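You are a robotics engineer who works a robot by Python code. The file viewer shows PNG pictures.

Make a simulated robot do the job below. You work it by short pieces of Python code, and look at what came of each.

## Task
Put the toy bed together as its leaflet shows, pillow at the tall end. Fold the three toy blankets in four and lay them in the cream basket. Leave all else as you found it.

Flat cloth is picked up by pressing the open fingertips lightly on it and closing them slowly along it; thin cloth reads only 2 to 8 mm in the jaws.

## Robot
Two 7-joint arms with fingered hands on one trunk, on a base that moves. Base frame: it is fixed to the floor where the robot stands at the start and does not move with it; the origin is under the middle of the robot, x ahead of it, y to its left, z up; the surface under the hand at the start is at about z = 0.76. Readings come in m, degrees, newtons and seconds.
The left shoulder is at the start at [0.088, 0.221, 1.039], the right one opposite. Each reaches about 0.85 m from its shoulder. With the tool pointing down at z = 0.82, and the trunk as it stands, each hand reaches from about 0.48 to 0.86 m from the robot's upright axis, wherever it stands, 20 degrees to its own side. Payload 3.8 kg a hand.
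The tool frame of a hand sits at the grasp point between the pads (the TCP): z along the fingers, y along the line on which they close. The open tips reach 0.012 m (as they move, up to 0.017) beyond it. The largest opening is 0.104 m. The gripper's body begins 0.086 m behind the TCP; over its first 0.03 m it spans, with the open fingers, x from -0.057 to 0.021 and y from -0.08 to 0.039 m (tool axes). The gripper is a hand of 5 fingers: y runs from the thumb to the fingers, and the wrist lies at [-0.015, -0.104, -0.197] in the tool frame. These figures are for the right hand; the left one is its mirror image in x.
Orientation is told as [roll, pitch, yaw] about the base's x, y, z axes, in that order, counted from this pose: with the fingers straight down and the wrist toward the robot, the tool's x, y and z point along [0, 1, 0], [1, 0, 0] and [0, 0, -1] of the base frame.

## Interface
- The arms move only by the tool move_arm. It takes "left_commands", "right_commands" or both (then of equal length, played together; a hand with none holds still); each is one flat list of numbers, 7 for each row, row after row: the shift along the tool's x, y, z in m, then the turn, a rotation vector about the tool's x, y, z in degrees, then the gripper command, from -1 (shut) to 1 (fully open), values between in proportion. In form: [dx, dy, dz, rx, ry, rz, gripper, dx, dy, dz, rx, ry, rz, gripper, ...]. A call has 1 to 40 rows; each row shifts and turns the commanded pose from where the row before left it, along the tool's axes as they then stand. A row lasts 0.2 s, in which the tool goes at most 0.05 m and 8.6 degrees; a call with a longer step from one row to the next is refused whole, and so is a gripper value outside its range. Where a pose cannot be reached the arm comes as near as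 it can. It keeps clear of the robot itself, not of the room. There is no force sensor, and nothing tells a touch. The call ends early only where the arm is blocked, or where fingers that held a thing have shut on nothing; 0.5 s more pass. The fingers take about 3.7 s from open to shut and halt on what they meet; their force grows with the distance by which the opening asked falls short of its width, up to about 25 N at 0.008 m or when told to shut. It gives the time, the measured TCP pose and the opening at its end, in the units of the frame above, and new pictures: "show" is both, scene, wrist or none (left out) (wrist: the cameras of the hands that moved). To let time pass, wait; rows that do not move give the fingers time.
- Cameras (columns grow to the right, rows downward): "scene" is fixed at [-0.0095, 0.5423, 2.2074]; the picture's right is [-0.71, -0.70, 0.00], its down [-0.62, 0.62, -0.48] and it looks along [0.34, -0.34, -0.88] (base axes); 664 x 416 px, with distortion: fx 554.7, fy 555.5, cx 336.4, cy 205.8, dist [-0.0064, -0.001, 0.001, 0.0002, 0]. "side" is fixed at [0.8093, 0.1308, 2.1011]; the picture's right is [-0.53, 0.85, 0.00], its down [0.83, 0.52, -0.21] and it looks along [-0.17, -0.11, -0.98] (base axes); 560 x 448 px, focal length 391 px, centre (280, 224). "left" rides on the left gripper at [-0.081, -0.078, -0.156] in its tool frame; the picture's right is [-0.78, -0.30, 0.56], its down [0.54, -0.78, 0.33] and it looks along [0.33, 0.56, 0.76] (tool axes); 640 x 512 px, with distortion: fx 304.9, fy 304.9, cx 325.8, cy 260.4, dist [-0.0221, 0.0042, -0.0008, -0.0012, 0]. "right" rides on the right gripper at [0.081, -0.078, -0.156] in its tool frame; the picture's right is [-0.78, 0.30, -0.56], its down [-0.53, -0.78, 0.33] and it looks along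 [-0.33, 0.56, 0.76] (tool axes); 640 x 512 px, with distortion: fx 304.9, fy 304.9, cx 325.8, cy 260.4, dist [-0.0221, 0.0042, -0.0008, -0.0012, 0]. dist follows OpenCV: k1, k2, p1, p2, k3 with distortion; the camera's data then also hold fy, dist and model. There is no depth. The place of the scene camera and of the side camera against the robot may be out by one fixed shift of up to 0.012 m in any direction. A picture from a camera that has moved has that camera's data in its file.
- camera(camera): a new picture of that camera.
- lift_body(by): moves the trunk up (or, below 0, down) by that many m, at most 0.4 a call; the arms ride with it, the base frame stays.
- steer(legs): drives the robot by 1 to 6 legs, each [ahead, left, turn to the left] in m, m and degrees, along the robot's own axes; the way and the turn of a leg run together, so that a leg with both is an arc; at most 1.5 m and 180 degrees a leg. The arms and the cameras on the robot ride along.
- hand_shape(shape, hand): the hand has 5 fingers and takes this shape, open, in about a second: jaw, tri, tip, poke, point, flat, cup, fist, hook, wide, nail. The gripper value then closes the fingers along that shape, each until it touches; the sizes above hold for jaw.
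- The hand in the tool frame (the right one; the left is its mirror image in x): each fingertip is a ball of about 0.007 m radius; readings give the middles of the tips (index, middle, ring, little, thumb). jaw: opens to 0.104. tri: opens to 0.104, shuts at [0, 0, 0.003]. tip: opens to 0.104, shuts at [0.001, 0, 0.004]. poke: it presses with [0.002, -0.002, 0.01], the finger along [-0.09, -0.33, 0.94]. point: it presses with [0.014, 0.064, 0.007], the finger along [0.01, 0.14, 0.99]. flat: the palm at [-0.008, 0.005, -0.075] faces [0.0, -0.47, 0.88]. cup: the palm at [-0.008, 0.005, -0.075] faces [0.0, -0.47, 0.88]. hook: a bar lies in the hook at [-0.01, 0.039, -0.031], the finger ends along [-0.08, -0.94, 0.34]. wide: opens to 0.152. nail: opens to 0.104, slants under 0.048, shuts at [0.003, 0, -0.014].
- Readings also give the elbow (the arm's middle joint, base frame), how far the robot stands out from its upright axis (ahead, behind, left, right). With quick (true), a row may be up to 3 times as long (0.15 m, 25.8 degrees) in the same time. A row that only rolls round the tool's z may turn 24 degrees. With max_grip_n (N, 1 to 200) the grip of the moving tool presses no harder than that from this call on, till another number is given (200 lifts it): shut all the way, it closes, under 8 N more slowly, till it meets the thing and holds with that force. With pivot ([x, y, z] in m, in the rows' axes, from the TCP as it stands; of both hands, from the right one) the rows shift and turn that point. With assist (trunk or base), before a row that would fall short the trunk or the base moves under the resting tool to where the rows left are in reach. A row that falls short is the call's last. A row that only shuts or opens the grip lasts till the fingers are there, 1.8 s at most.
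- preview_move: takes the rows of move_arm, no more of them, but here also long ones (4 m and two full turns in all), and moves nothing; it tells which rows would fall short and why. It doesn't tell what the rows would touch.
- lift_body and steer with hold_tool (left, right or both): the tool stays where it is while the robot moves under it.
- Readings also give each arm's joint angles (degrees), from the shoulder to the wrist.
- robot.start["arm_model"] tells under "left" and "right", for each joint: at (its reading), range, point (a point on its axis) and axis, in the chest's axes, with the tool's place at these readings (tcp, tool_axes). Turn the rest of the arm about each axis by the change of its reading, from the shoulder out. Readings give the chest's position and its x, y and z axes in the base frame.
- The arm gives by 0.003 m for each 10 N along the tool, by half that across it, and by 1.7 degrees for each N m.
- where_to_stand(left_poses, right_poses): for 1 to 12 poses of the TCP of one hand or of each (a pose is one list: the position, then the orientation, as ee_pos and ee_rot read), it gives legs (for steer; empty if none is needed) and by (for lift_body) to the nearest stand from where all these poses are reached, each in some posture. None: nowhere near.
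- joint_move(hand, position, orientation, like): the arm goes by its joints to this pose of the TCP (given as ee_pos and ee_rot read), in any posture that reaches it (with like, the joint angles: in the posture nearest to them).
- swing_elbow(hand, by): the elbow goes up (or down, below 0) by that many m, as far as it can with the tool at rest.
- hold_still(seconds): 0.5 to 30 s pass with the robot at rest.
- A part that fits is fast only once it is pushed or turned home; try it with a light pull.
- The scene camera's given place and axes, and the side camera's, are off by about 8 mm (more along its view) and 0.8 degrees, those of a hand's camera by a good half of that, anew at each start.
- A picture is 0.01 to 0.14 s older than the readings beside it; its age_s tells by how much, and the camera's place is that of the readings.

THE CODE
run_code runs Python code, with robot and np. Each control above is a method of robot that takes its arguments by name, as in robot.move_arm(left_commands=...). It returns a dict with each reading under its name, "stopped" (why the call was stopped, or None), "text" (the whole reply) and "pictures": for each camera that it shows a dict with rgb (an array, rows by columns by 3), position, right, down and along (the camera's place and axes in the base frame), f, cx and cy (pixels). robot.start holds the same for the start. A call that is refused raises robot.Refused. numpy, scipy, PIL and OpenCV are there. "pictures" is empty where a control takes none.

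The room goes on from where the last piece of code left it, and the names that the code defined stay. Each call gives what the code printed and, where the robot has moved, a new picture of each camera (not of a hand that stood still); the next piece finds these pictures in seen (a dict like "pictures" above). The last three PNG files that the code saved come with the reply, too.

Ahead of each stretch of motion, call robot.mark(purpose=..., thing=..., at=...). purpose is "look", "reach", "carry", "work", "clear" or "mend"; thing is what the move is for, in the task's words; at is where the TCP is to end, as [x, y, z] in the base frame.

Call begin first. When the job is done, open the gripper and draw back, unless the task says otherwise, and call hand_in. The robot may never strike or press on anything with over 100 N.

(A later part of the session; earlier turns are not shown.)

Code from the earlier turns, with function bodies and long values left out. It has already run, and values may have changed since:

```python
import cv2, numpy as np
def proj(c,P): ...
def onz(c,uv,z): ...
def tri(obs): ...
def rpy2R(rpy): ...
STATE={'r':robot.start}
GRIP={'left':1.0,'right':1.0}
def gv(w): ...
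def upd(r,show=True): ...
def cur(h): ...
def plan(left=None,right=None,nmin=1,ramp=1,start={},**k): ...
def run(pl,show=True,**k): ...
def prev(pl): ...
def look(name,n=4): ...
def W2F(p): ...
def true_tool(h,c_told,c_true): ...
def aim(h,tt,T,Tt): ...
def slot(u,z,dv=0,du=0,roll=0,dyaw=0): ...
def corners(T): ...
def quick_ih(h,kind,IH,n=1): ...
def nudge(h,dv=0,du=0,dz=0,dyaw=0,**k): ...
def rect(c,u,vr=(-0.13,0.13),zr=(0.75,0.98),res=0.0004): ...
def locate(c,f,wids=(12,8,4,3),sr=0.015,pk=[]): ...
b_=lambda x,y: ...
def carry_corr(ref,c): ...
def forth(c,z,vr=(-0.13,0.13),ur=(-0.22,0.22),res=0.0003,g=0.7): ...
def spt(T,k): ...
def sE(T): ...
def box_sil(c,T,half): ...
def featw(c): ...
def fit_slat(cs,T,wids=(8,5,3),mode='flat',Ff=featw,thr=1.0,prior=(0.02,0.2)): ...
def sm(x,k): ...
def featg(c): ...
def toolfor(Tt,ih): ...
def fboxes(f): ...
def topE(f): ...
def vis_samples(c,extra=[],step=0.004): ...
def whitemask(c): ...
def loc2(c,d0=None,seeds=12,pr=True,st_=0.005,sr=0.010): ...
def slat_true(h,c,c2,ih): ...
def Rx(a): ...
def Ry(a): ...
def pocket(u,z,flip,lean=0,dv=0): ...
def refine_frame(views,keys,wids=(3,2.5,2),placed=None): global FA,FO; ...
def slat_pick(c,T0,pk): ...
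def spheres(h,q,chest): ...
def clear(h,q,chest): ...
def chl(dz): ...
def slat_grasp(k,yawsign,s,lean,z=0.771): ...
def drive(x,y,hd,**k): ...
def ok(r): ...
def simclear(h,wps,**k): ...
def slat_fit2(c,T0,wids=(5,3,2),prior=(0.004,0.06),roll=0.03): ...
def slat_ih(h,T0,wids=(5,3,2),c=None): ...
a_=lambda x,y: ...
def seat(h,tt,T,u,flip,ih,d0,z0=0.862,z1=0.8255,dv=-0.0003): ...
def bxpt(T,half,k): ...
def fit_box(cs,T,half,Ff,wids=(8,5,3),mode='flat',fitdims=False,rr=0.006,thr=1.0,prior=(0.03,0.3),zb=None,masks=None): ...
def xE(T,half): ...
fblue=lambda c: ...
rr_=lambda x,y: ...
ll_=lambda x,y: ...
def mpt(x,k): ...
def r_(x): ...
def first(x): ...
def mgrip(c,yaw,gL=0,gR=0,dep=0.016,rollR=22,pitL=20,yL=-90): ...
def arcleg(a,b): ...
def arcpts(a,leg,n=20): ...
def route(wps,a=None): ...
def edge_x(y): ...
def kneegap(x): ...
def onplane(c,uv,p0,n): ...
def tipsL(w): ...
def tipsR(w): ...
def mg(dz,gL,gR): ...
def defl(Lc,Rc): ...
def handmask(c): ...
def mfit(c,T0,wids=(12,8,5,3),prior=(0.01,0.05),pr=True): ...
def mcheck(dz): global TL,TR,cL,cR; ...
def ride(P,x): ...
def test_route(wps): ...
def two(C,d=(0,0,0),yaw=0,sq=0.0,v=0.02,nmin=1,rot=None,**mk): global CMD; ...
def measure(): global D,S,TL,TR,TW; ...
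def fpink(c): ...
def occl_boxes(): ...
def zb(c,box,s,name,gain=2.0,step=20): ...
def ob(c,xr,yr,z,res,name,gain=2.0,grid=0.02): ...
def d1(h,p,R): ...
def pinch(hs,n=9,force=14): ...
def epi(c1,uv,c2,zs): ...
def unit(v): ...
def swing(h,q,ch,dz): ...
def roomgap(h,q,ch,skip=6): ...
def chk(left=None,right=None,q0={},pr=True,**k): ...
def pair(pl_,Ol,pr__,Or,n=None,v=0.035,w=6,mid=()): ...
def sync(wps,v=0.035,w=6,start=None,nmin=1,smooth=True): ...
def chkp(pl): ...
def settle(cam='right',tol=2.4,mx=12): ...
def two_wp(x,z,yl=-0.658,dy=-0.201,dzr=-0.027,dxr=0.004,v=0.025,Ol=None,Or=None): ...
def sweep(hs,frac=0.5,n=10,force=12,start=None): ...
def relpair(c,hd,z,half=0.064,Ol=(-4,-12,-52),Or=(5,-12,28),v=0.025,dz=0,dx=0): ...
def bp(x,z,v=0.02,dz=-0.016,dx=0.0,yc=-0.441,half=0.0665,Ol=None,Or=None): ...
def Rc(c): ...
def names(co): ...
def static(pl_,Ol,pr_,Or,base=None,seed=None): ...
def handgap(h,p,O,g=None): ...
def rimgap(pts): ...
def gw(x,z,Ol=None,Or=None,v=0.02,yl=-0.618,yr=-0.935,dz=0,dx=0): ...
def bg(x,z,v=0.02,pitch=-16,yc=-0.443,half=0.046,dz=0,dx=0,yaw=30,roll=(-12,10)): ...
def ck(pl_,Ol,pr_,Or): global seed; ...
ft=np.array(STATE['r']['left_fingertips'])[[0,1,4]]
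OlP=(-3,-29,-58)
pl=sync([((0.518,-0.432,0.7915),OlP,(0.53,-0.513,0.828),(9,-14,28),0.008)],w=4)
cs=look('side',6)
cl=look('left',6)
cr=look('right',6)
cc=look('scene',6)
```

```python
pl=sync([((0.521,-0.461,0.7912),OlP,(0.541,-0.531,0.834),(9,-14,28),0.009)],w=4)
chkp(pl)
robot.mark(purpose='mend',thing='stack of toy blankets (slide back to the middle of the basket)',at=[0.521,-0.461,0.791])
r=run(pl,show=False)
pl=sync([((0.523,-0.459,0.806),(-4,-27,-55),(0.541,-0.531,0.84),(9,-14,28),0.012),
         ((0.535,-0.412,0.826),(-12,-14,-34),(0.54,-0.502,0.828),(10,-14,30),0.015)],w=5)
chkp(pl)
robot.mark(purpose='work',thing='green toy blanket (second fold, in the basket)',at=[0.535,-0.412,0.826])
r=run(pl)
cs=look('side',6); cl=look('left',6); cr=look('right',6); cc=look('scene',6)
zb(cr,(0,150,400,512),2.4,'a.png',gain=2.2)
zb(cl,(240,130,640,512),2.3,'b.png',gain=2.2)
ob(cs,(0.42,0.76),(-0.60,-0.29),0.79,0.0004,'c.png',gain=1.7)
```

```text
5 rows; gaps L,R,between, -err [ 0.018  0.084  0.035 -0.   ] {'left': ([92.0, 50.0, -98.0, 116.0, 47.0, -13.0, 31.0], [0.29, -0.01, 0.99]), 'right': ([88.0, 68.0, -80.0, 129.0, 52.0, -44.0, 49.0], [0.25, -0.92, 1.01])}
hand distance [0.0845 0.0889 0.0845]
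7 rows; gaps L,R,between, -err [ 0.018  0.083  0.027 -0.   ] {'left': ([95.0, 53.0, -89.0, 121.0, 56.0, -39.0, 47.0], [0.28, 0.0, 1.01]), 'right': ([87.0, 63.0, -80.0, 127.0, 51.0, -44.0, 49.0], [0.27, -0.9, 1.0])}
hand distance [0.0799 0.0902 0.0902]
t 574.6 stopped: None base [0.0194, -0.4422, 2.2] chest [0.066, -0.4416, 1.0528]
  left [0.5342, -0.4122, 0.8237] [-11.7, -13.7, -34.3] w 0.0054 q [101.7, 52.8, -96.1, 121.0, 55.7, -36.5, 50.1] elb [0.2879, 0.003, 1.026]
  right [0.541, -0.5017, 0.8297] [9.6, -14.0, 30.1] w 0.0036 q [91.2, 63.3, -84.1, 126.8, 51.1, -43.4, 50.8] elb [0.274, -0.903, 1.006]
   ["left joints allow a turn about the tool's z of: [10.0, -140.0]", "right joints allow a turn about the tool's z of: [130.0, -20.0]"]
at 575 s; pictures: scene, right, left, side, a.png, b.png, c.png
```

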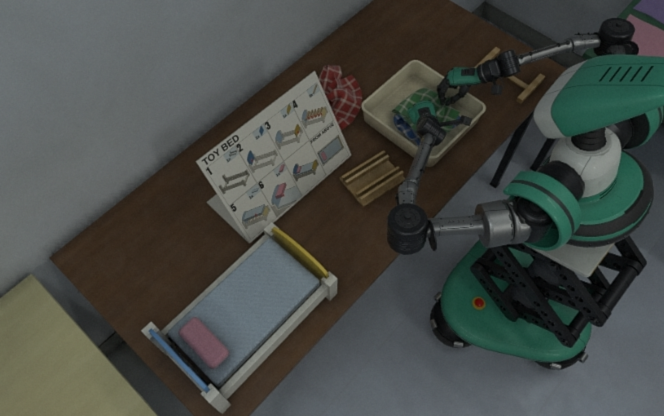

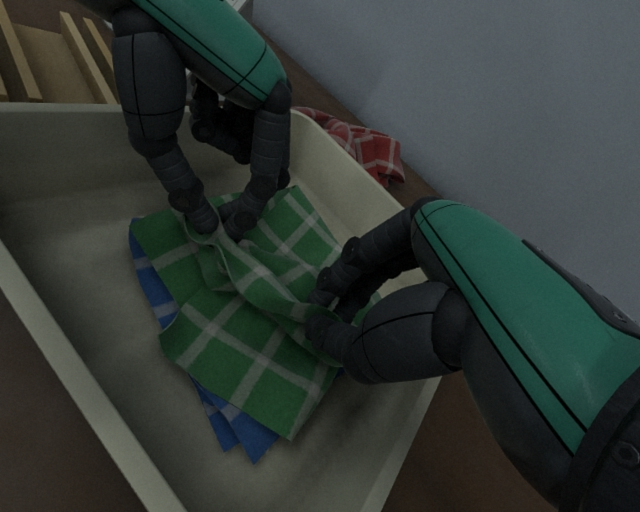

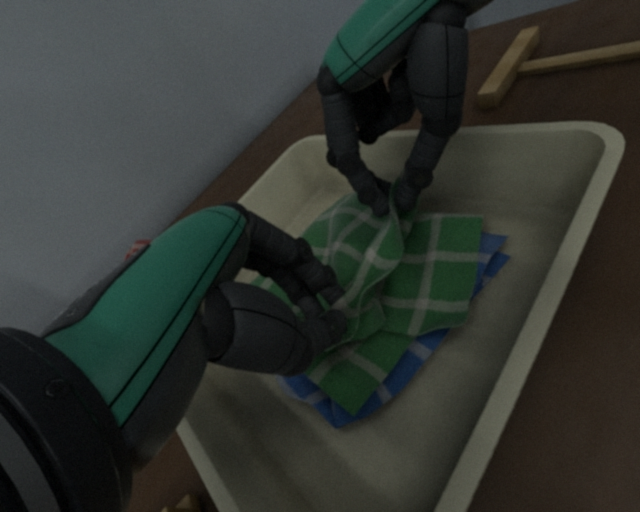

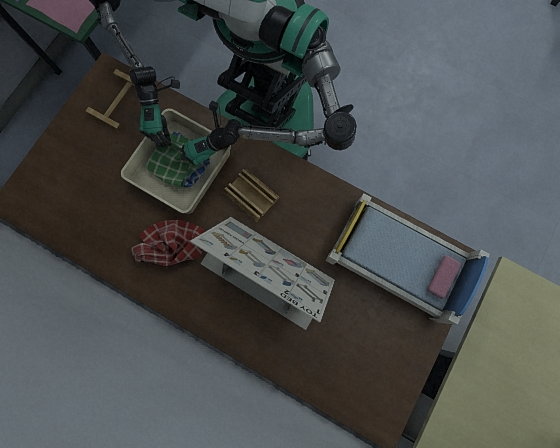

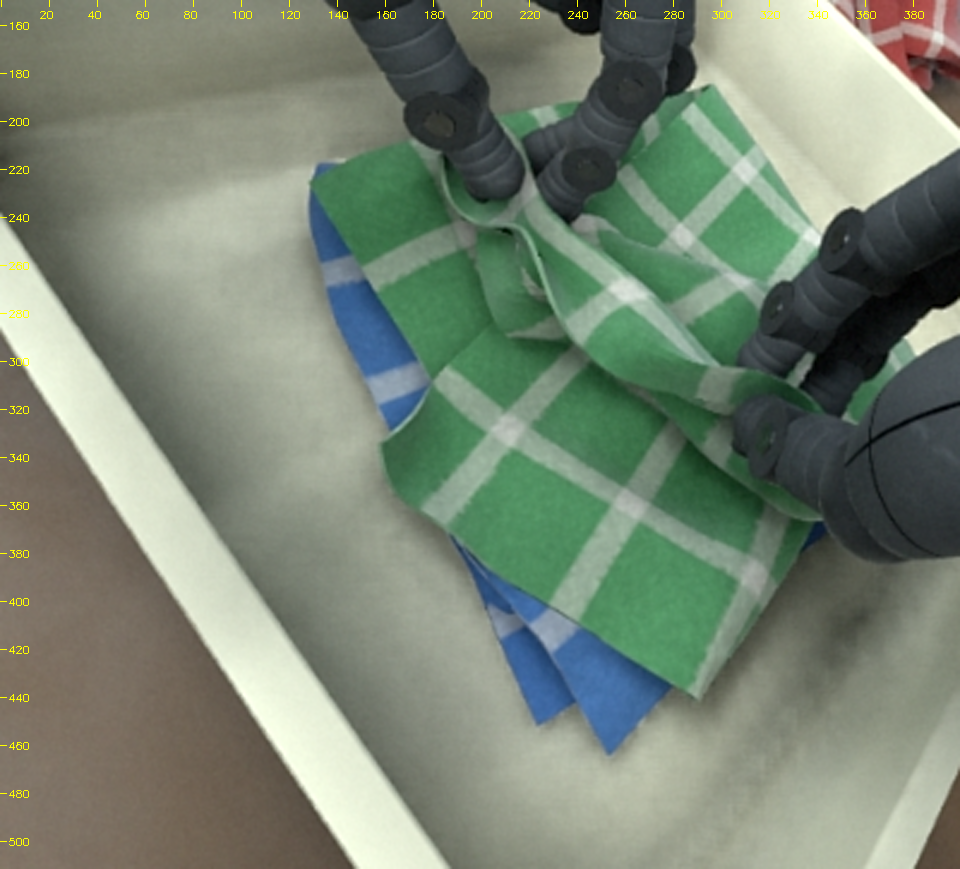

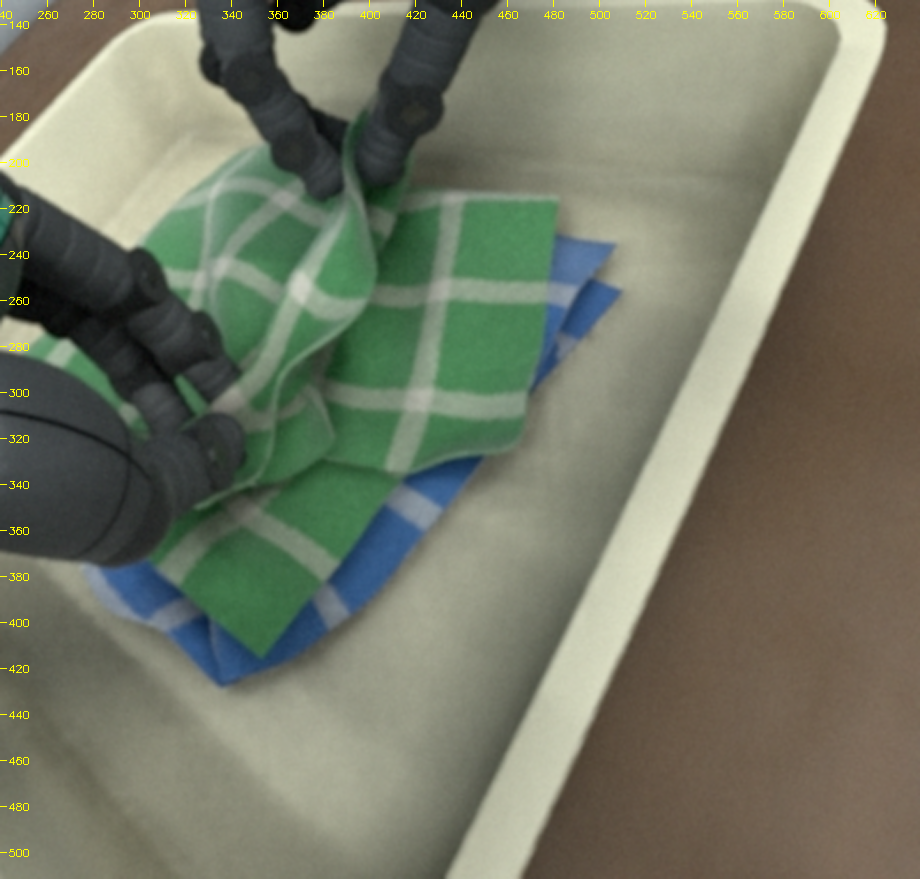

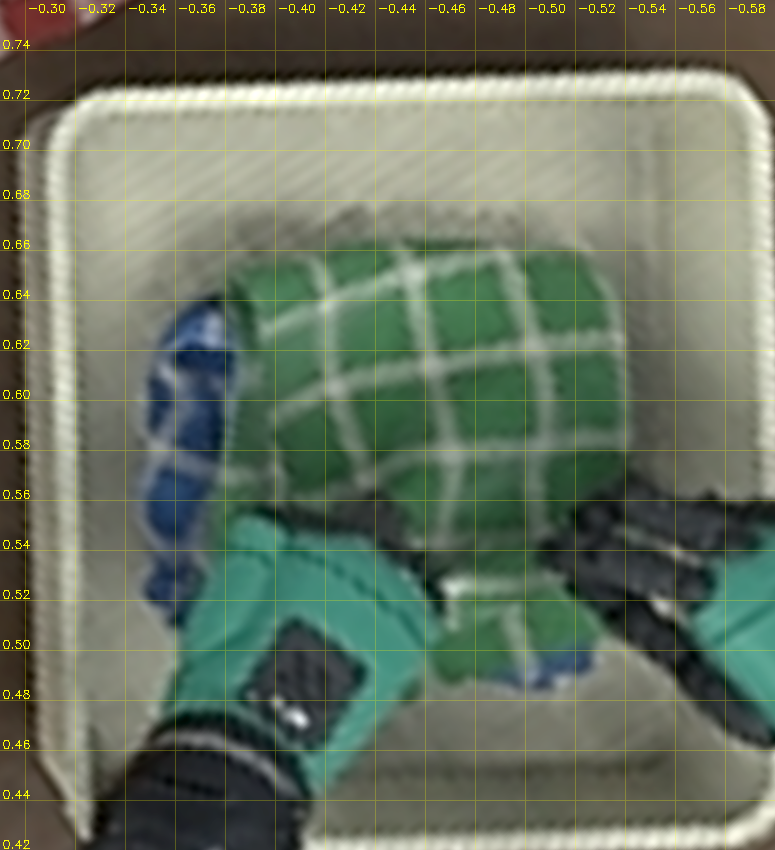

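```python
for n,a,b in[('N11',(211,329),(421,303)),('N12',(261,358),(431,255)),('N13',(314,389),(436,214)),('Ncorner',(158.5,335),(462,326)),('Fcorner',(129,226),(353,415)),('F end stripe',(152,263),(384,378)),('crease',(290,441),(481,215)),('blue c',(253,464),(507,235)),('blue c2',(224,451),(510,255)),('Nedge1',(185,304),(413,334)),('N end stripe1',(181,365),(467,307)),('N end stripe2',(235,406),(478,257)),('blue edge stripe',(157,313),(428,357))]:
    p,e=tri([(cr,a),(cl,b)]); print(n,p.round(4),e)
zb(cr,(120,180,320,420),4.2,'a.png',gain=2.3,step=10)
zb(cl,(300,200,520,430),4.2,'b.png',gain=2.3,step=10)
```

```text
N11 [ 0.5071 -0.456   0.7784] [[1.6, -1.5], [1.8, 0.9]]
N12 [ 0.519  -0.4922  0.7845] [[1.0, -1.1], [1.1, 0.6]]
N13 [ 0.5356 -0.5303  0.7852] [[1.4, -1.7], [1.6, 0.8]]
Ncorner [ 0.4729 -0.4479  0.7914] [[-1.0, 0.7], [-1.0, -0.5]]
Fcorner [ 0.4963 -0.3706  0.794 ] [[0.8, -0.6], [0.9, 0.7]]
F end stripe [ 0.4974 -0.3983  0.7857] [[0.4, -0.3], [0.4, 0.3]]
crease [ 0.5044 -0.542   0.7798] [[2.2, -2.7], [2.5, 0.9]]
blue c [ 0.4838 -0.5367  0.7692] [[2.5, -3.0], [2.8, 0.8]]
blue c2 [ 0.4752 -0.5201  0.7691] [[2.3, -2.5], [2.5, 0.8]]
Nedge1 [ 0.5006 -0.433   0.7802] [[-0.4, 0.3], [-0.4, -0.2]]
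N end stripe1 [ 0.4793 -0.4662  0.7783] [[1.5, -1.3], [1.6, 0.7]]
N end stripe2 [ 0.4903 -0.505   0.7789] [[1.4, -1.5], [1.6, 0.6]]
blue edge stripe [ 0.4871 -0.4265  0.7713] [[0.7, -0.5], [0.7, 0.4]]
at 575 s; pictures: a.png, b.png
```

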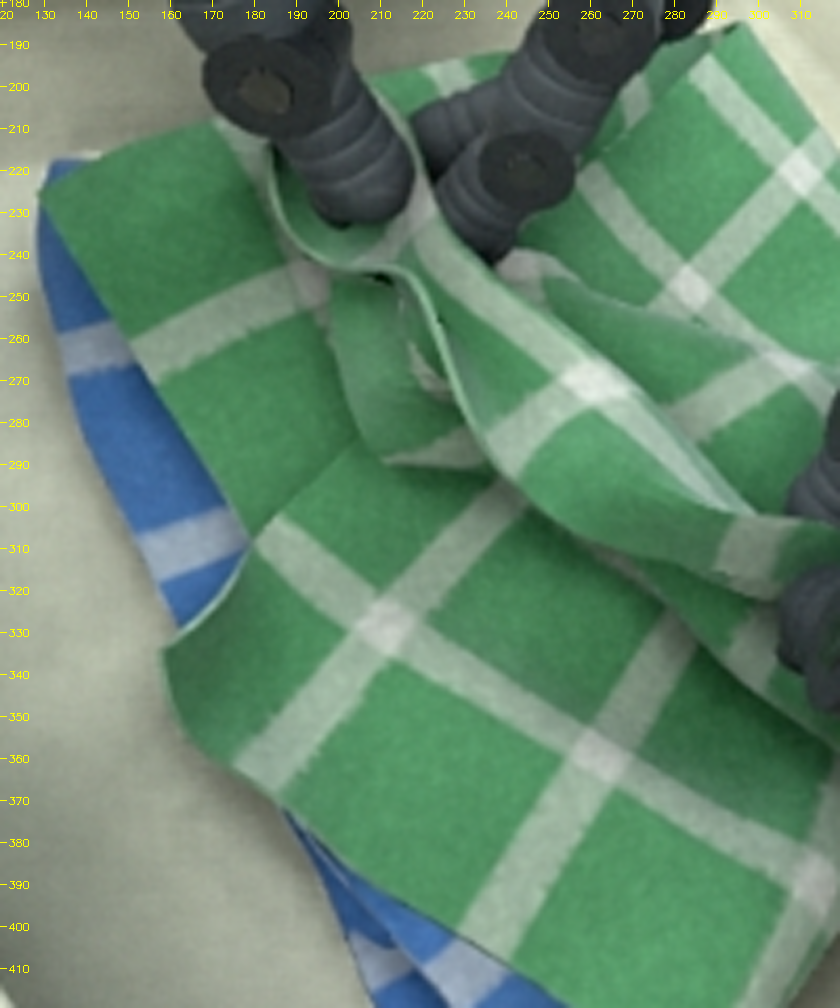

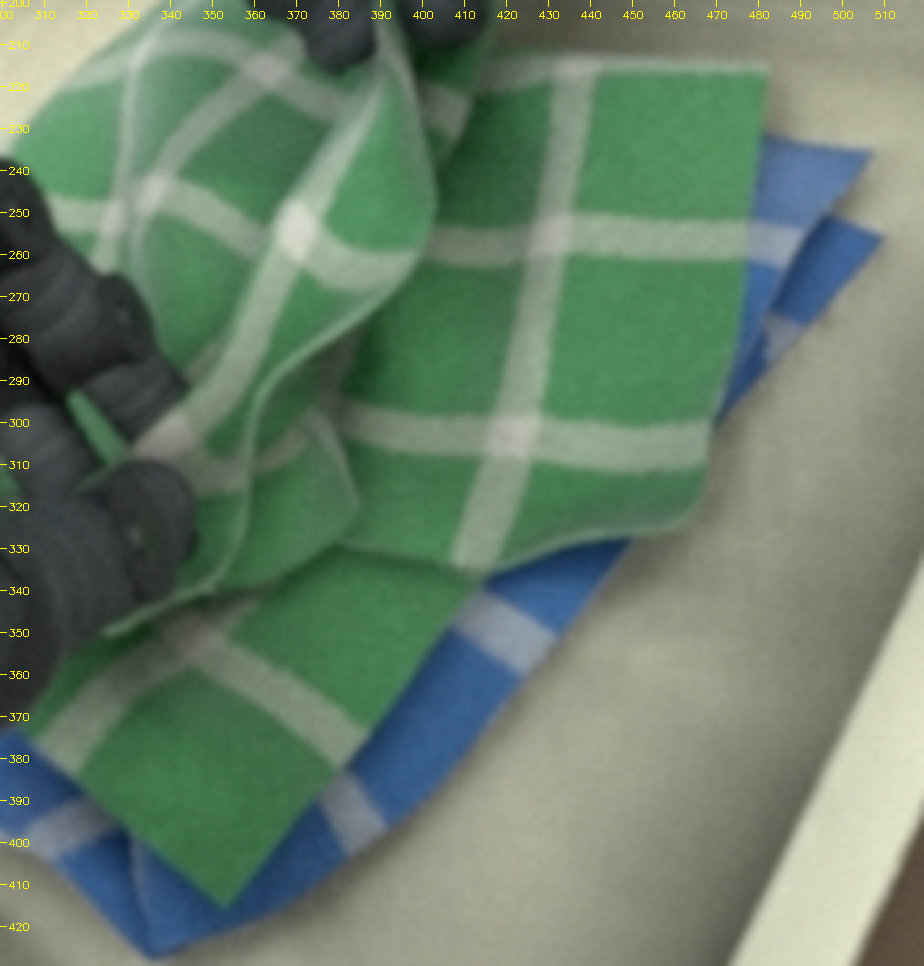

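```python
pl=sync([((0.520,-0.399,0.821),(-12,-17,-32),(0.524,-0.491,0.818),(10,-16,30),0.012),
         ((0.529,-0.397,0.806),(-12,-17,-32),(0.532,-0.489,0.803),(10,-16,30),0.009)],w=5)
chkp(pl); print(min(rimgap(handgap('left',a[0],a[1])) for a in pl['left']),min(rimgap(handgap('right',a[0],a[1])) for a in pl['right']))
seed={h:STATE['r'][h+'_joint angles'] for h in('left','right')}
for Ol in[(-5,0,-75),(-8,-8,-80),(0,-10,-85)]:
    ck((0.481,-0.446,0.789),list(Ol),(0.532,-0.489,0.803),[10,-16,30])
    ck((0.481,-0.446,0.789),list(Ol),(0.535,-0.495,0.81),[18,-12,35])
    ck((0.487,-0.385,0.805),list(Ol),(0.532,-0.489,0.803),[10,-16,30])
```

```text
5 rows; gaps L,R,between, -err [ 0.054  0.054  0.036 -0.   ] {'left': ([92.0, 57.0, -91.0, 124.0, 45.0, -35.0, 54.0], [0.27, 0.02, 1.0]), 'right': ([84.0, 62.0, -83.0, 128.0, 40.0, -42.0, 56.0], [0.27, -0.9, 0.99])}
hand distance [0.09   0.0922 0.0921]
0.018963327210270716 0.018810116616161304
gapL 0.069 gapR 0.054 between 0.000 (np.int64(-4), np.int64(-4)) [0. 0.] [ 106.   39. -100.  109.   99.  -45.  -11.] [ 86.  62. -85. 128.  40. -41.  57.]
    rim 0.024 0.019 dist 0.068
gapL 0.069 gapR 0.062 between 0.013 (np.int64(-4), np.int64(-2)) [0. 0.] [ 106.   39. -100.  109.   99.  -45.  -11.] [ 90.  63. -86. 121.  70. -33.  34.]
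    rim 0.024 0.017 dist 0.076
gapL 0.085 gapR 0.054 between 0.049 (np.int64(-2), np.int64(-2)) [0. 0.] [107.  49. -98. 111. 105. -49. -21.] [ 86.  62. -85. 128.  40. -41.  57.]
    rim 0.027 0.019 dist 0.113
gapL 0.055 gapR 0.054 between 0.007 (np.int64(-2), np.int64(-1)) [0. 0.] [100.  42. -96. 106. 111. -43. -29.] [ 86.  62. -85. 128.  40. -41.  57.]
    rim 0.023 0.019 dist 0.068
gapL 0.055 gapR 0.062 between 0.017 (np.int64(-4), np.int64(-2)) [0. 0.] [100.  42. -96. 106. 111. -43. -29.] [ 90.  63. -86. 121.  70. -33.  34.]
    rim 0.023 0.017 dist 0.076
gapL 0.071 gapR 0.054 between 0.053 (np.int64(-2), np.int64(-2)) [0. 0.] [100.  52. -94. 107. 117. -48. -38.] [ 86.  62. -85. 128.  40. -41.  57.]
    rim 0.021 0.019 dist 0.113
gapL 0.056 gapR 0.054 between 0.010 (np.int64(-2), np.int64(-1)) [0. 0.] [102.  44. -98. 110. 108. -38. -34.] [ 86.  62. -85. 128.  40. -41.  57.]
    rim 0.018 0.019 dist 0.068
gapL 0.056 gapR 0.062 between 0.021 (np.int64(-2), np.int64(-1)) [0. 0.] [102.  44. -98. 110. 108. -38. -34.] [ 90.  63. -86. 121.  70. -33.  34.]
    rim 0.018 0.017 dist 0.076
gapL 0.072 gapR 0.054 between 0.057 (np.int64(-2), np.int64(-2)) [0. 0.] [101.  54. -95. 111. 115. -44. -44.] [ 86.  62. -85. 128.  40. -41.  57.]
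    rim 0.02 0.019 dist 0.113
at 575 s; pictures: none, as the robot has not moved
```

```python
for Ol in[(0,-14,-85)]:
  for pr_,Or in[((0.54,-0.495,0.815),[18,-10,45]),((0.54,-0.495,0.815),[14,-18,50]),((0.542,-0.495,0.818),[22,-12,40]),((0.542,-0.495,0.818),[10,-20,60])]:
    print(pr_,Or); ck((0.481,-0.446,0.789),list(Ol),pr_,Or)
ck((0.487,-0.385,0.805),[0,-8,-85],(0.54,-0.495,0.815),[14,-18,50])
```

```text
(0.54, -0.495, 0.815) [18, -10, 45]
gapL 0.049 gapR 0.070 between 0.027 (np.int64(-4), np.int64(-2)) [0. 0.] [ 99.  46. -97. 110. 112. -35. -39.] [ 93.  60. -87. 113.  93. -36.   9.]
    rim 0.016 0.024 dist 0.081
(0.54, -0.495, 0.815) [14, -18, 50]
gapL 0.049 gapR 0.061 between 0.022 (np.int64(-4), np.int64(-2)) [0. 0.] [ 99.  46. -97. 110. 112. -35. -39.] [ 92.  63. -88. 115.  96. -28.  -3.]
    rim 0.016 0.021 dist 0.081
(0.542, -0.495, 0.818) [22, -12, 40]
gapL 0.049 gapR 0.066 between 0.031 (np.int64(-4), np.int64(-2)) [0. 0.] [ 99.  46. -97. 110. 112. -35. -39.] [ 92.  62. -86. 114.  92. -32.  13.]
    rim 0.016 0.021 dist 0.083
(0.542, -0.495, 0.818) [10, -20, 60]
gapL 0.049 gapR 0.064 between 0.018 (np.int64(-4), np.int64(-2)) [0. 0.] [ 99.  46. -97. 110. 112. -35. -39.] [ 90.  62. -85. 112. 110. -31. -25.]
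    rim 0.016 0.023 dist 0.083
gapL 0.075 gapR 0.061 between 0.062 (np.int64(-2), np.int64(-2)) [0. 0.] [102.  53. -96. 111. 113. -45. -41.] [ 92.  63. -88. 115.  96. -28.  -3.]
    rim 0.021 0.021 dist 0.123
at 575 s; pictures: none, as the robot has not moved
```

```python
robot.mark(purpose='work',thing='green toy blanket (second fold, in the basket)',at=[0.529,-0.397,0.806])
r=run(pl,show=False)
g=gv(0.03)
robot.mark(purpose='mend',thing='green toy blanket (skewed inner corner)',at=[0.481,-0.443,0.822])
r=robot.move_arm(left_commands=[0,0,0,0,0,0,g]); GRIP['left']=g; upd(r,False)
pl=sync([((0.524,-0.392,0.834),(-8,-15,-45),(0.536,-0.491,0.809),(15,-14,34),0.02),
         ((0.481,-0.441,0.824),(0,-14,-85),(0.541,-0.494,0.816),(21,-12,38),0.02)],w=7)
chkp(pl)
r=run(pl)
cs=look('side',6); cl=look('left',6); cr=look('right',6); cc=look('scene',6)
zb(cr,(0,130,400,512),2.4,'a.png',gain=2.2)
zb(cl,(200,130,600,512),2.3,'b.png',gain=2.2)
ob(cs,(0.42,0.76),(-0.60,-0.29),0.79,0.0004,'c.png',gain=1.7)
```

```text
9 rows; gaps L,R,between, -err [ 0.054  0.054  0.04  -0.   ] {'left': ([94.0, 48.0, -86.0, 112.0, 108.0, -43.0, -35.0], [0.3, -0.02, 1.0]), 'right': ([88.0, 62.0, -83.0, 116.0, 84.0, -33.0, 20.0], [0.28, -0.9, 1.0])}
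hand distance [0.0805 0.1027 0.0805]
t 579.2 stopped: None base [0.0194, -0.4422, 2.2] chest [0.0657, -0.4415, 1.0537]
  left [0.4811, -0.442, 0.8232] [0.2, -14.0, -84.9] w 0.031 q [102.5, 47.5, -95.5, 112.1, 113.1, -38.2, -37.0] elb [0.307, -0.0161, 1.029]
  right [0.5415, -0.4929, 0.8157] [20.8, -12.4, 38.2] w 0.004 q [92.1, 62.5, -87.7, 116.3, 84.3, -31.1, 20.5] elb [0.277, -0.901, 1.007]
   ["left joints allow a turn about the tool's z of: [160.0, -10.0]", "right joints allow a turn about the tool's z of: [150.0, 0.0]"]
at 579 s; pictures: scene, right, left, side, a.png, b.png, c.png
```

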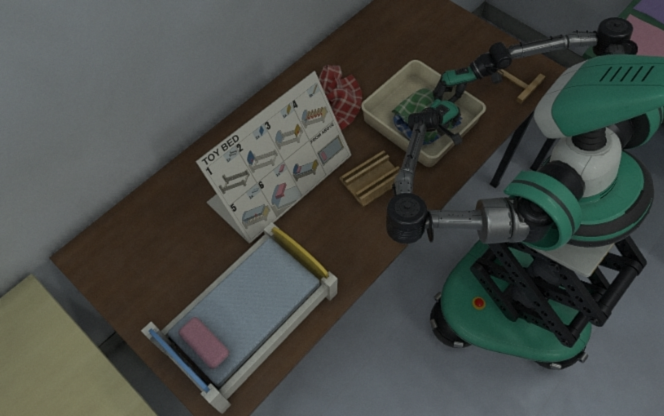

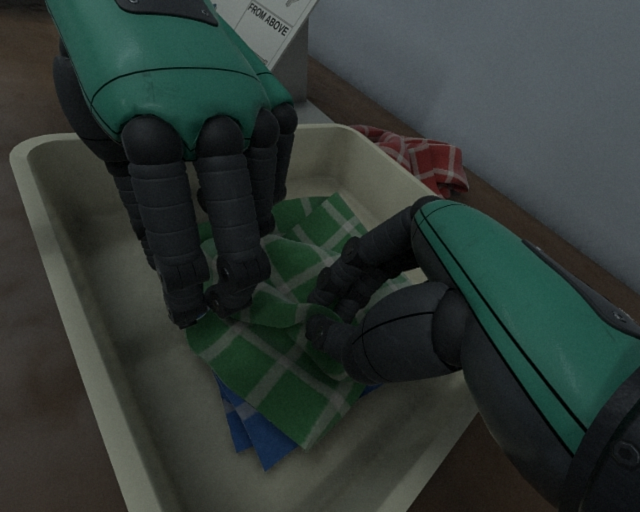

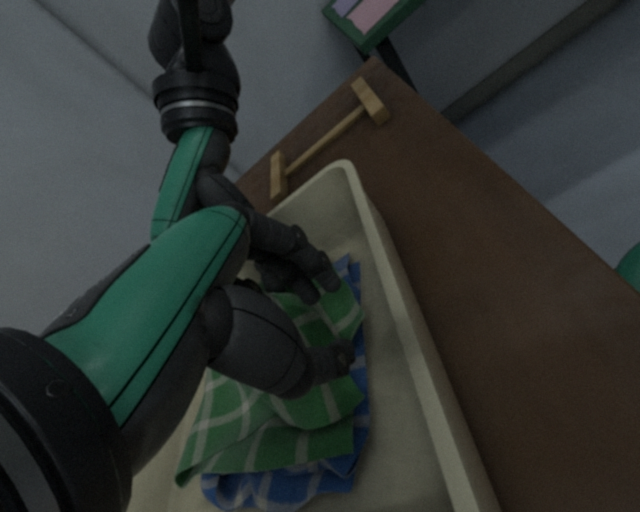

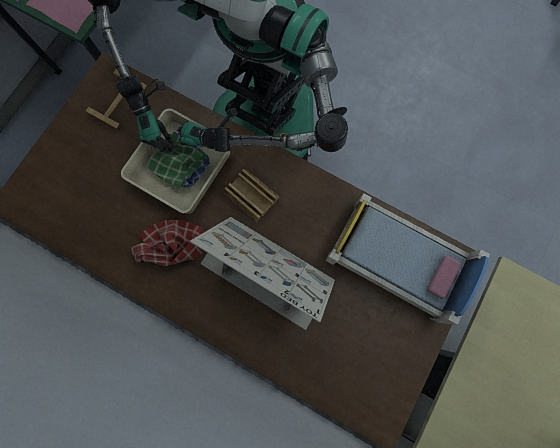

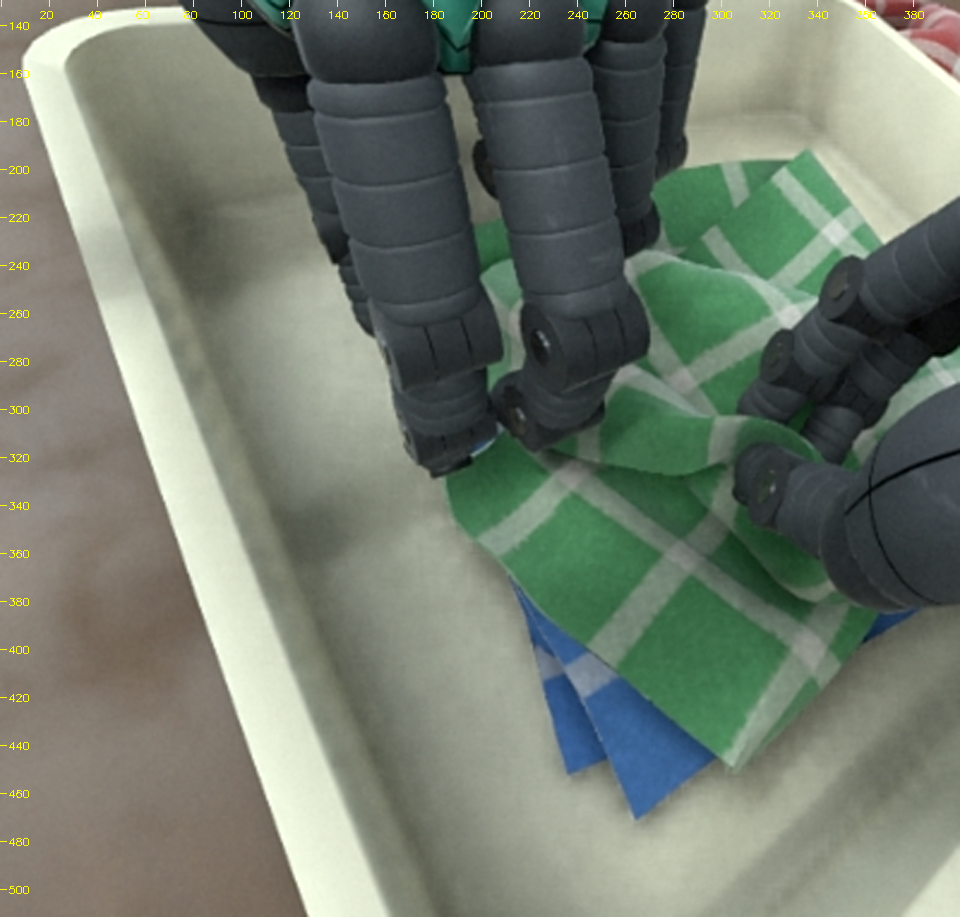

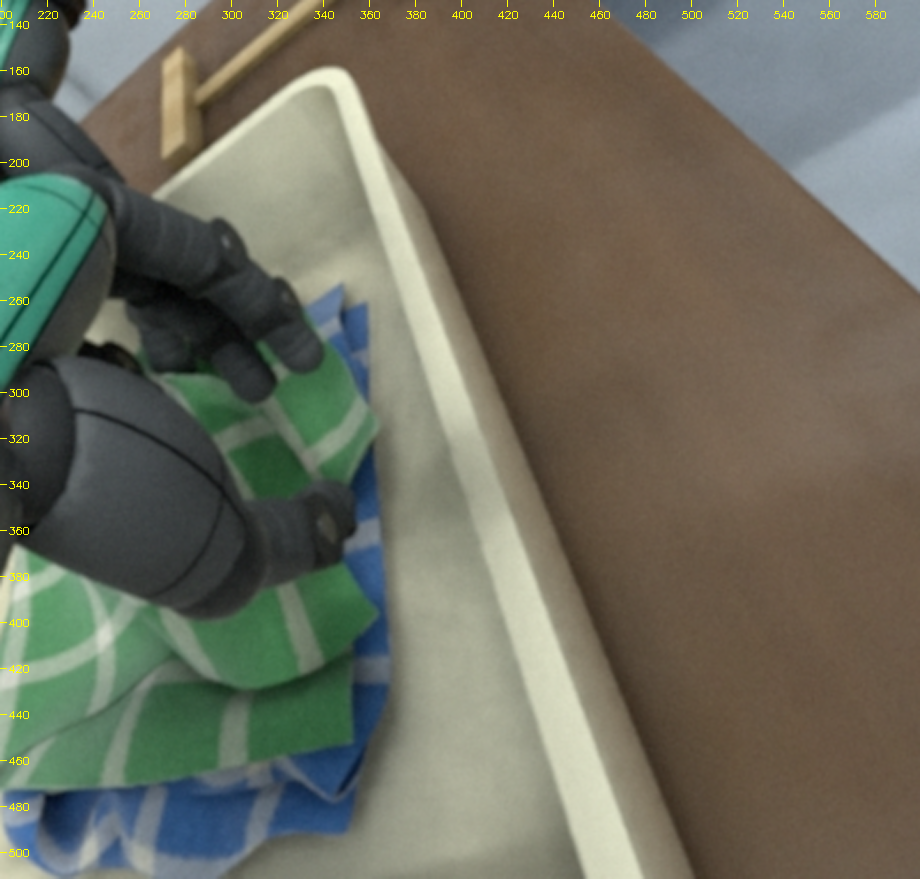

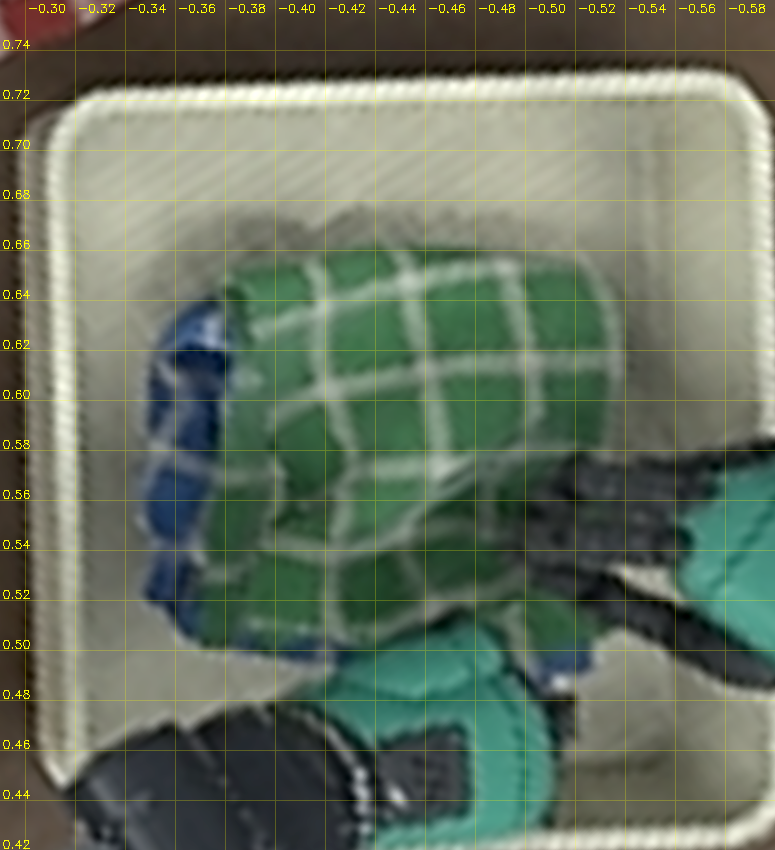

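```python
print('tip',tri([(cr,(184,331)),(cl,(364,316))]), onz(cl,[(364,316)],0.791))
print('end stripe1',tri([(cr,(203,358)),(cl,(356,305))]))
print('N11',tri([(cr,(238,328)),(cl,(334,331))]))
p,Rm=cur('left'); ft=np.array(STATE['r']['left_fingertips'])[[0,1,4]]@Rm.T+p; print(ft.round(4), proj(cl,ft).round(0), proj(cr,ft).round(0))
print('upper corner',onz(cl,[(364,397)],0.80),'F',onz(cl,[(353,453)],0.794))
print('index seen',tri([(cr,(183,312)),(cl,(330,281))]),'middle',tri([(cr,(217,303)),(cl,(309,294))]))
zb(cl,(260,240,400,470),4.4,'a.png',gain=2.4,step=10)
zb(cr,(130,230,330,420),4.6,'b.png',gain=2.4,step=10)
```

```text
tip (array([ 0.47571506, -0.44879025,  0.78880387]), [[1.8, -1.6], [1.6, -0.9]]) [[ 0.47600668 -0.44717361  0.791     ]]
end stripe1 (array([ 0.48182355, -0.46617327,  0.78190172]), [[4.6, -4.4], [3.9, -2.2]])
N11 (array([ 0.50891589, -0.45605551,  0.7780669 ]), [[2.1, -2.2], [2.3, -1.0]])
[[ 0.4742 -0.4655  0.8247]
 [ 0.4925 -0.4633  0.8246]
 [ 0.4794 -0.4201  0.8141]] [[334. 272.]
 [313. 287.]
 [346. 342.]] [[194. 321.]
 [227. 305.]
 [172. 267.]]
upper corner [[ 0.48138517 -0.39166907  0.8       ]] F [[ 0.4973066  -0.36786125  0.794     ]]
index seen (array([ 0.47390718, -0.45798579,  0.82644288]), [[4.5, -4.1], [3.8, -2.0]]) middle (array([ 0.49197363, -0.45843901,  0.82488462]), [[5.0, -5.2], [5.0, -2.2]])
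at 579 s; pictures: a.png, b.png
```

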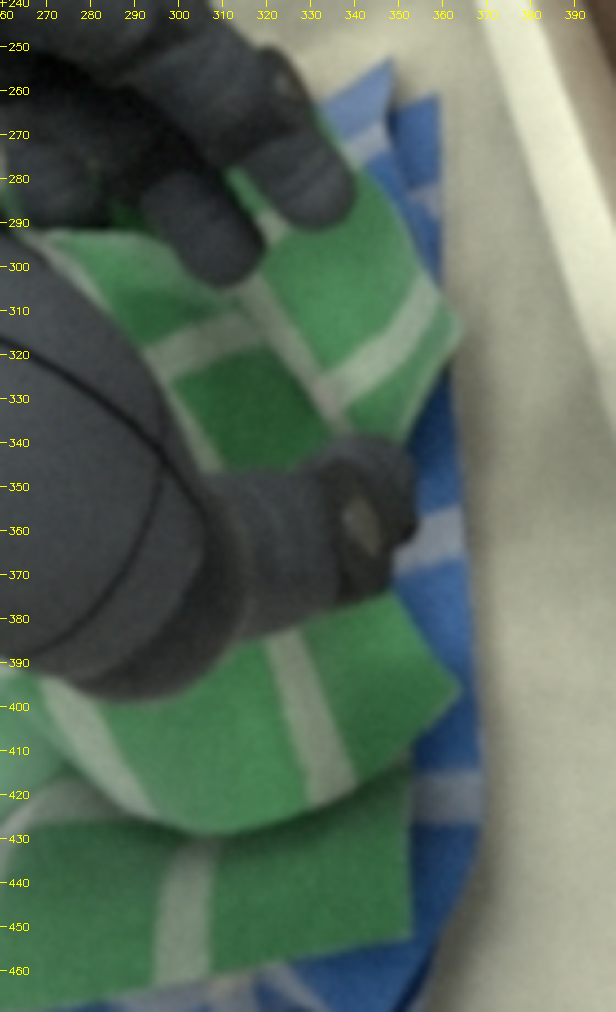

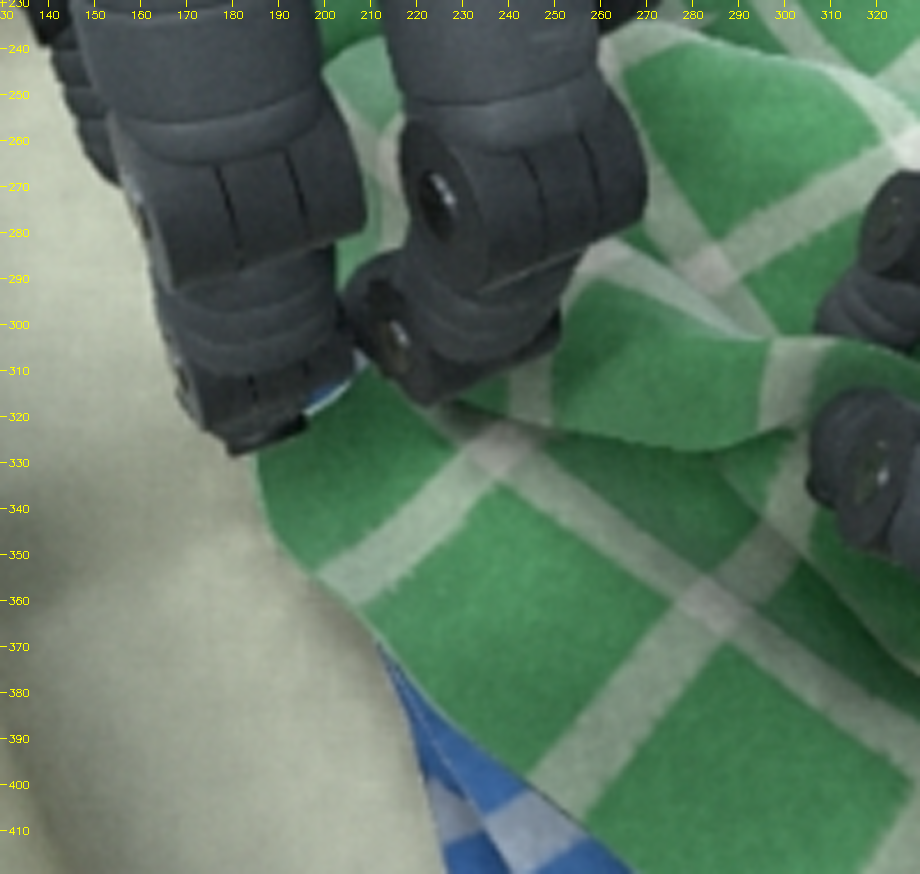

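```python
cs=look('side',10); cc=look('scene',10)
zb(cs,(160,120,220,180),15,'a.png',gain=2.6,step=5)
zb(cc,(385,85,470,150),11,'b.png',gain=2.4,step=5)
for z in(0.785,0.80,0.815): 
    P=onz(cl,[(364,397),(348,374),(336,421),(305,429)],z); print(z,P.round(3).tolist(),proj(cs,P).round(1).tolist())
print(proj(cs,np.array([[0.497,-0.368,0.794]])))
```

```text
0.785 [[0.49, -0.398, 0.785], [0.499, -0.415, 0.785], [0.513, -0.389, 0.785], [0.539, -0.391, 0.785]] [[203.3, 149.3], [197.8, 148.9], [201.5, 155.5], [197.1, 161.1]]
0.8 [[0.481, -0.392, 0.8], [0.49, -0.408, 0.8], [0.502, -0.384, 0.8], [0.526, -0.386, 0.8]] [[205.2, 146.6], [200.1, 146.2], [203.6, 152.3], [199.5, 157.4]]
0.815 [[0.473, -0.386, 0.815], [0.48, -0.4, 0.815], [0.491, -0.379, 0.815], [0.513, -0.38, 0.815]] [[207.2, 143.7], [202.6, 143.4], [205.8, 148.9], [202.0, 153.6]]
[[208.54683496 154.05950349]]
at 579 s; pictures: a.png, b.png
```

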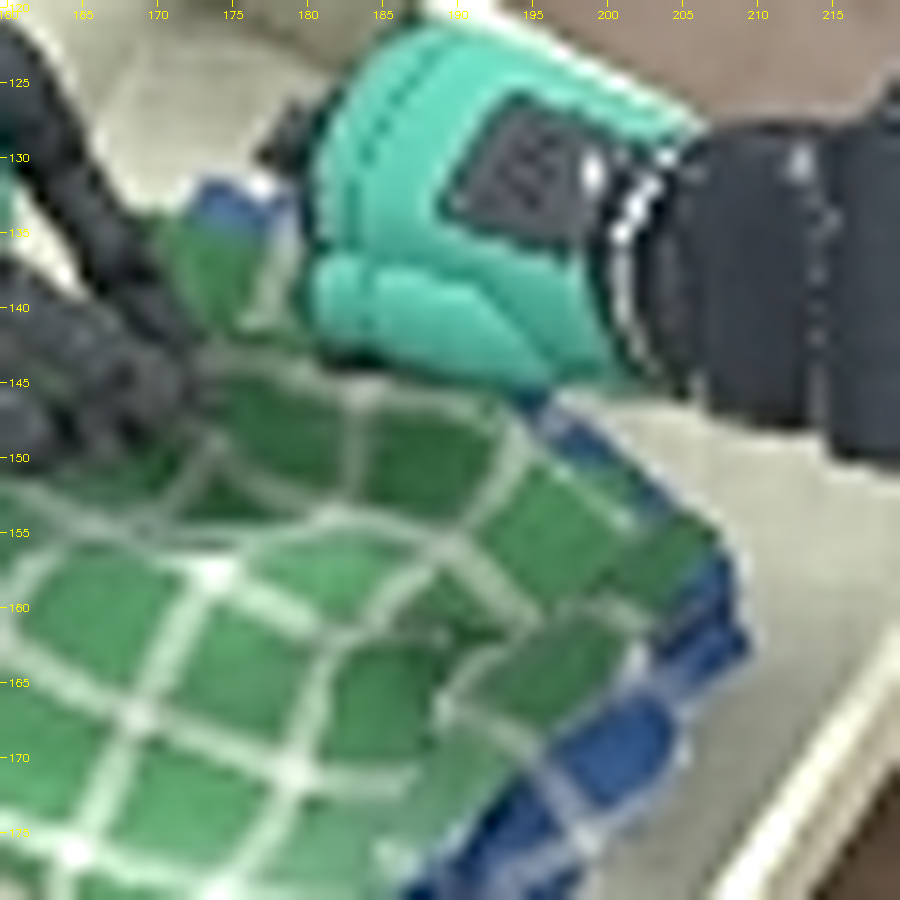

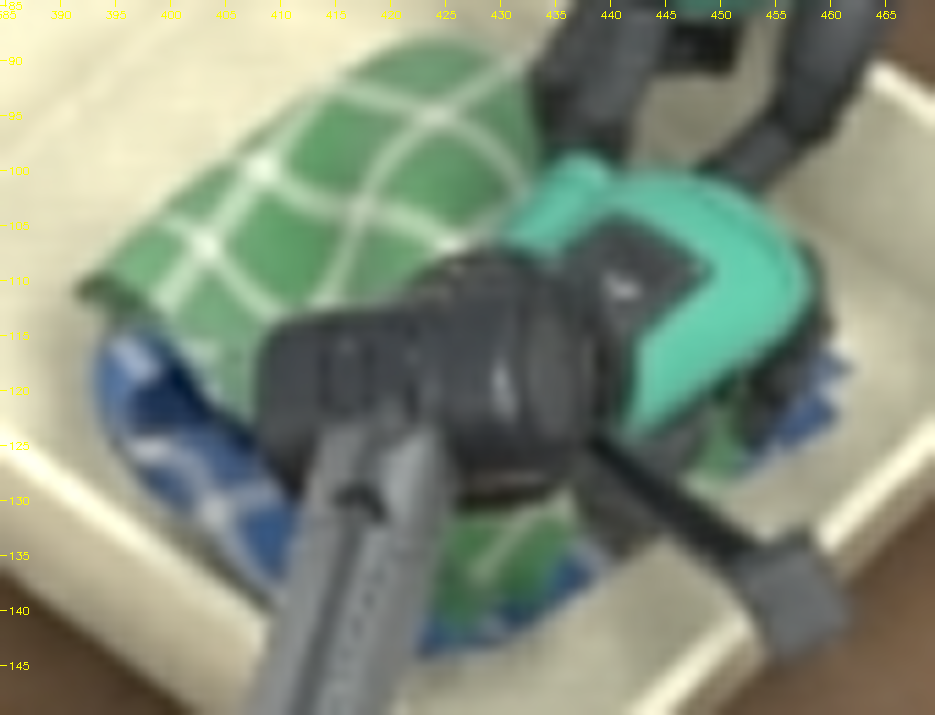

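```python
robot.mark(purpose='mend',thing='green toy blanket (skewed inner corner)',at=[0.483,-0.447,0.786])
pl=plan(left=[((0.483,-0.447,0.786),(0,-14,-85),GRIP['left'],0.011)])
chkp(pl); r=run(pl,show=False)
r=sweep('left',0.33,n=7,force=8); upd(r)
cl=look('left',6); cr=look('right',6)
zb(cl,(240,220,420,470),4,'a.png',gain=2.4,step=10)
zb(cr,(110,200,350,440),4,'b.png',gain=2.4,step=10)
```

```text
5 rows; gaps L,R,between, -err [ 0.046  0.064  0.026 -0.   ] {'left': ([92.0, 46.0, -89.0, 110.0, 106.0, -39.0, -38.0], [0.31, -0.02, 0.99])}
t 583.1 stopped: None base [0.0194, -0.4422, 2.2] chest [0.0656, -0.4416, 1.0538]
  left [0.4835, -0.4556, 0.7879] [0.2, -14.0, -84.9] w 0.0 q [98.4, 44.3, -96.7, 109.3, 109.8, -35.0, -37.6] elb [0.316, -0.028, 1.0109]
  right [0.5411, -0.4935, 0.8165] [20.7, -12.5, 38.2] w 0.004 q [92.1, 62.7, -87.7, 116.5, 84.3, -31.1, 20.5] elb [0.277, -0.901, 1.007]
   ["left joints allow a turn about the tool's z of: [160.0, -10.0]"]
at 584 s; pictures: scene, left, side, a.png, b.png
```

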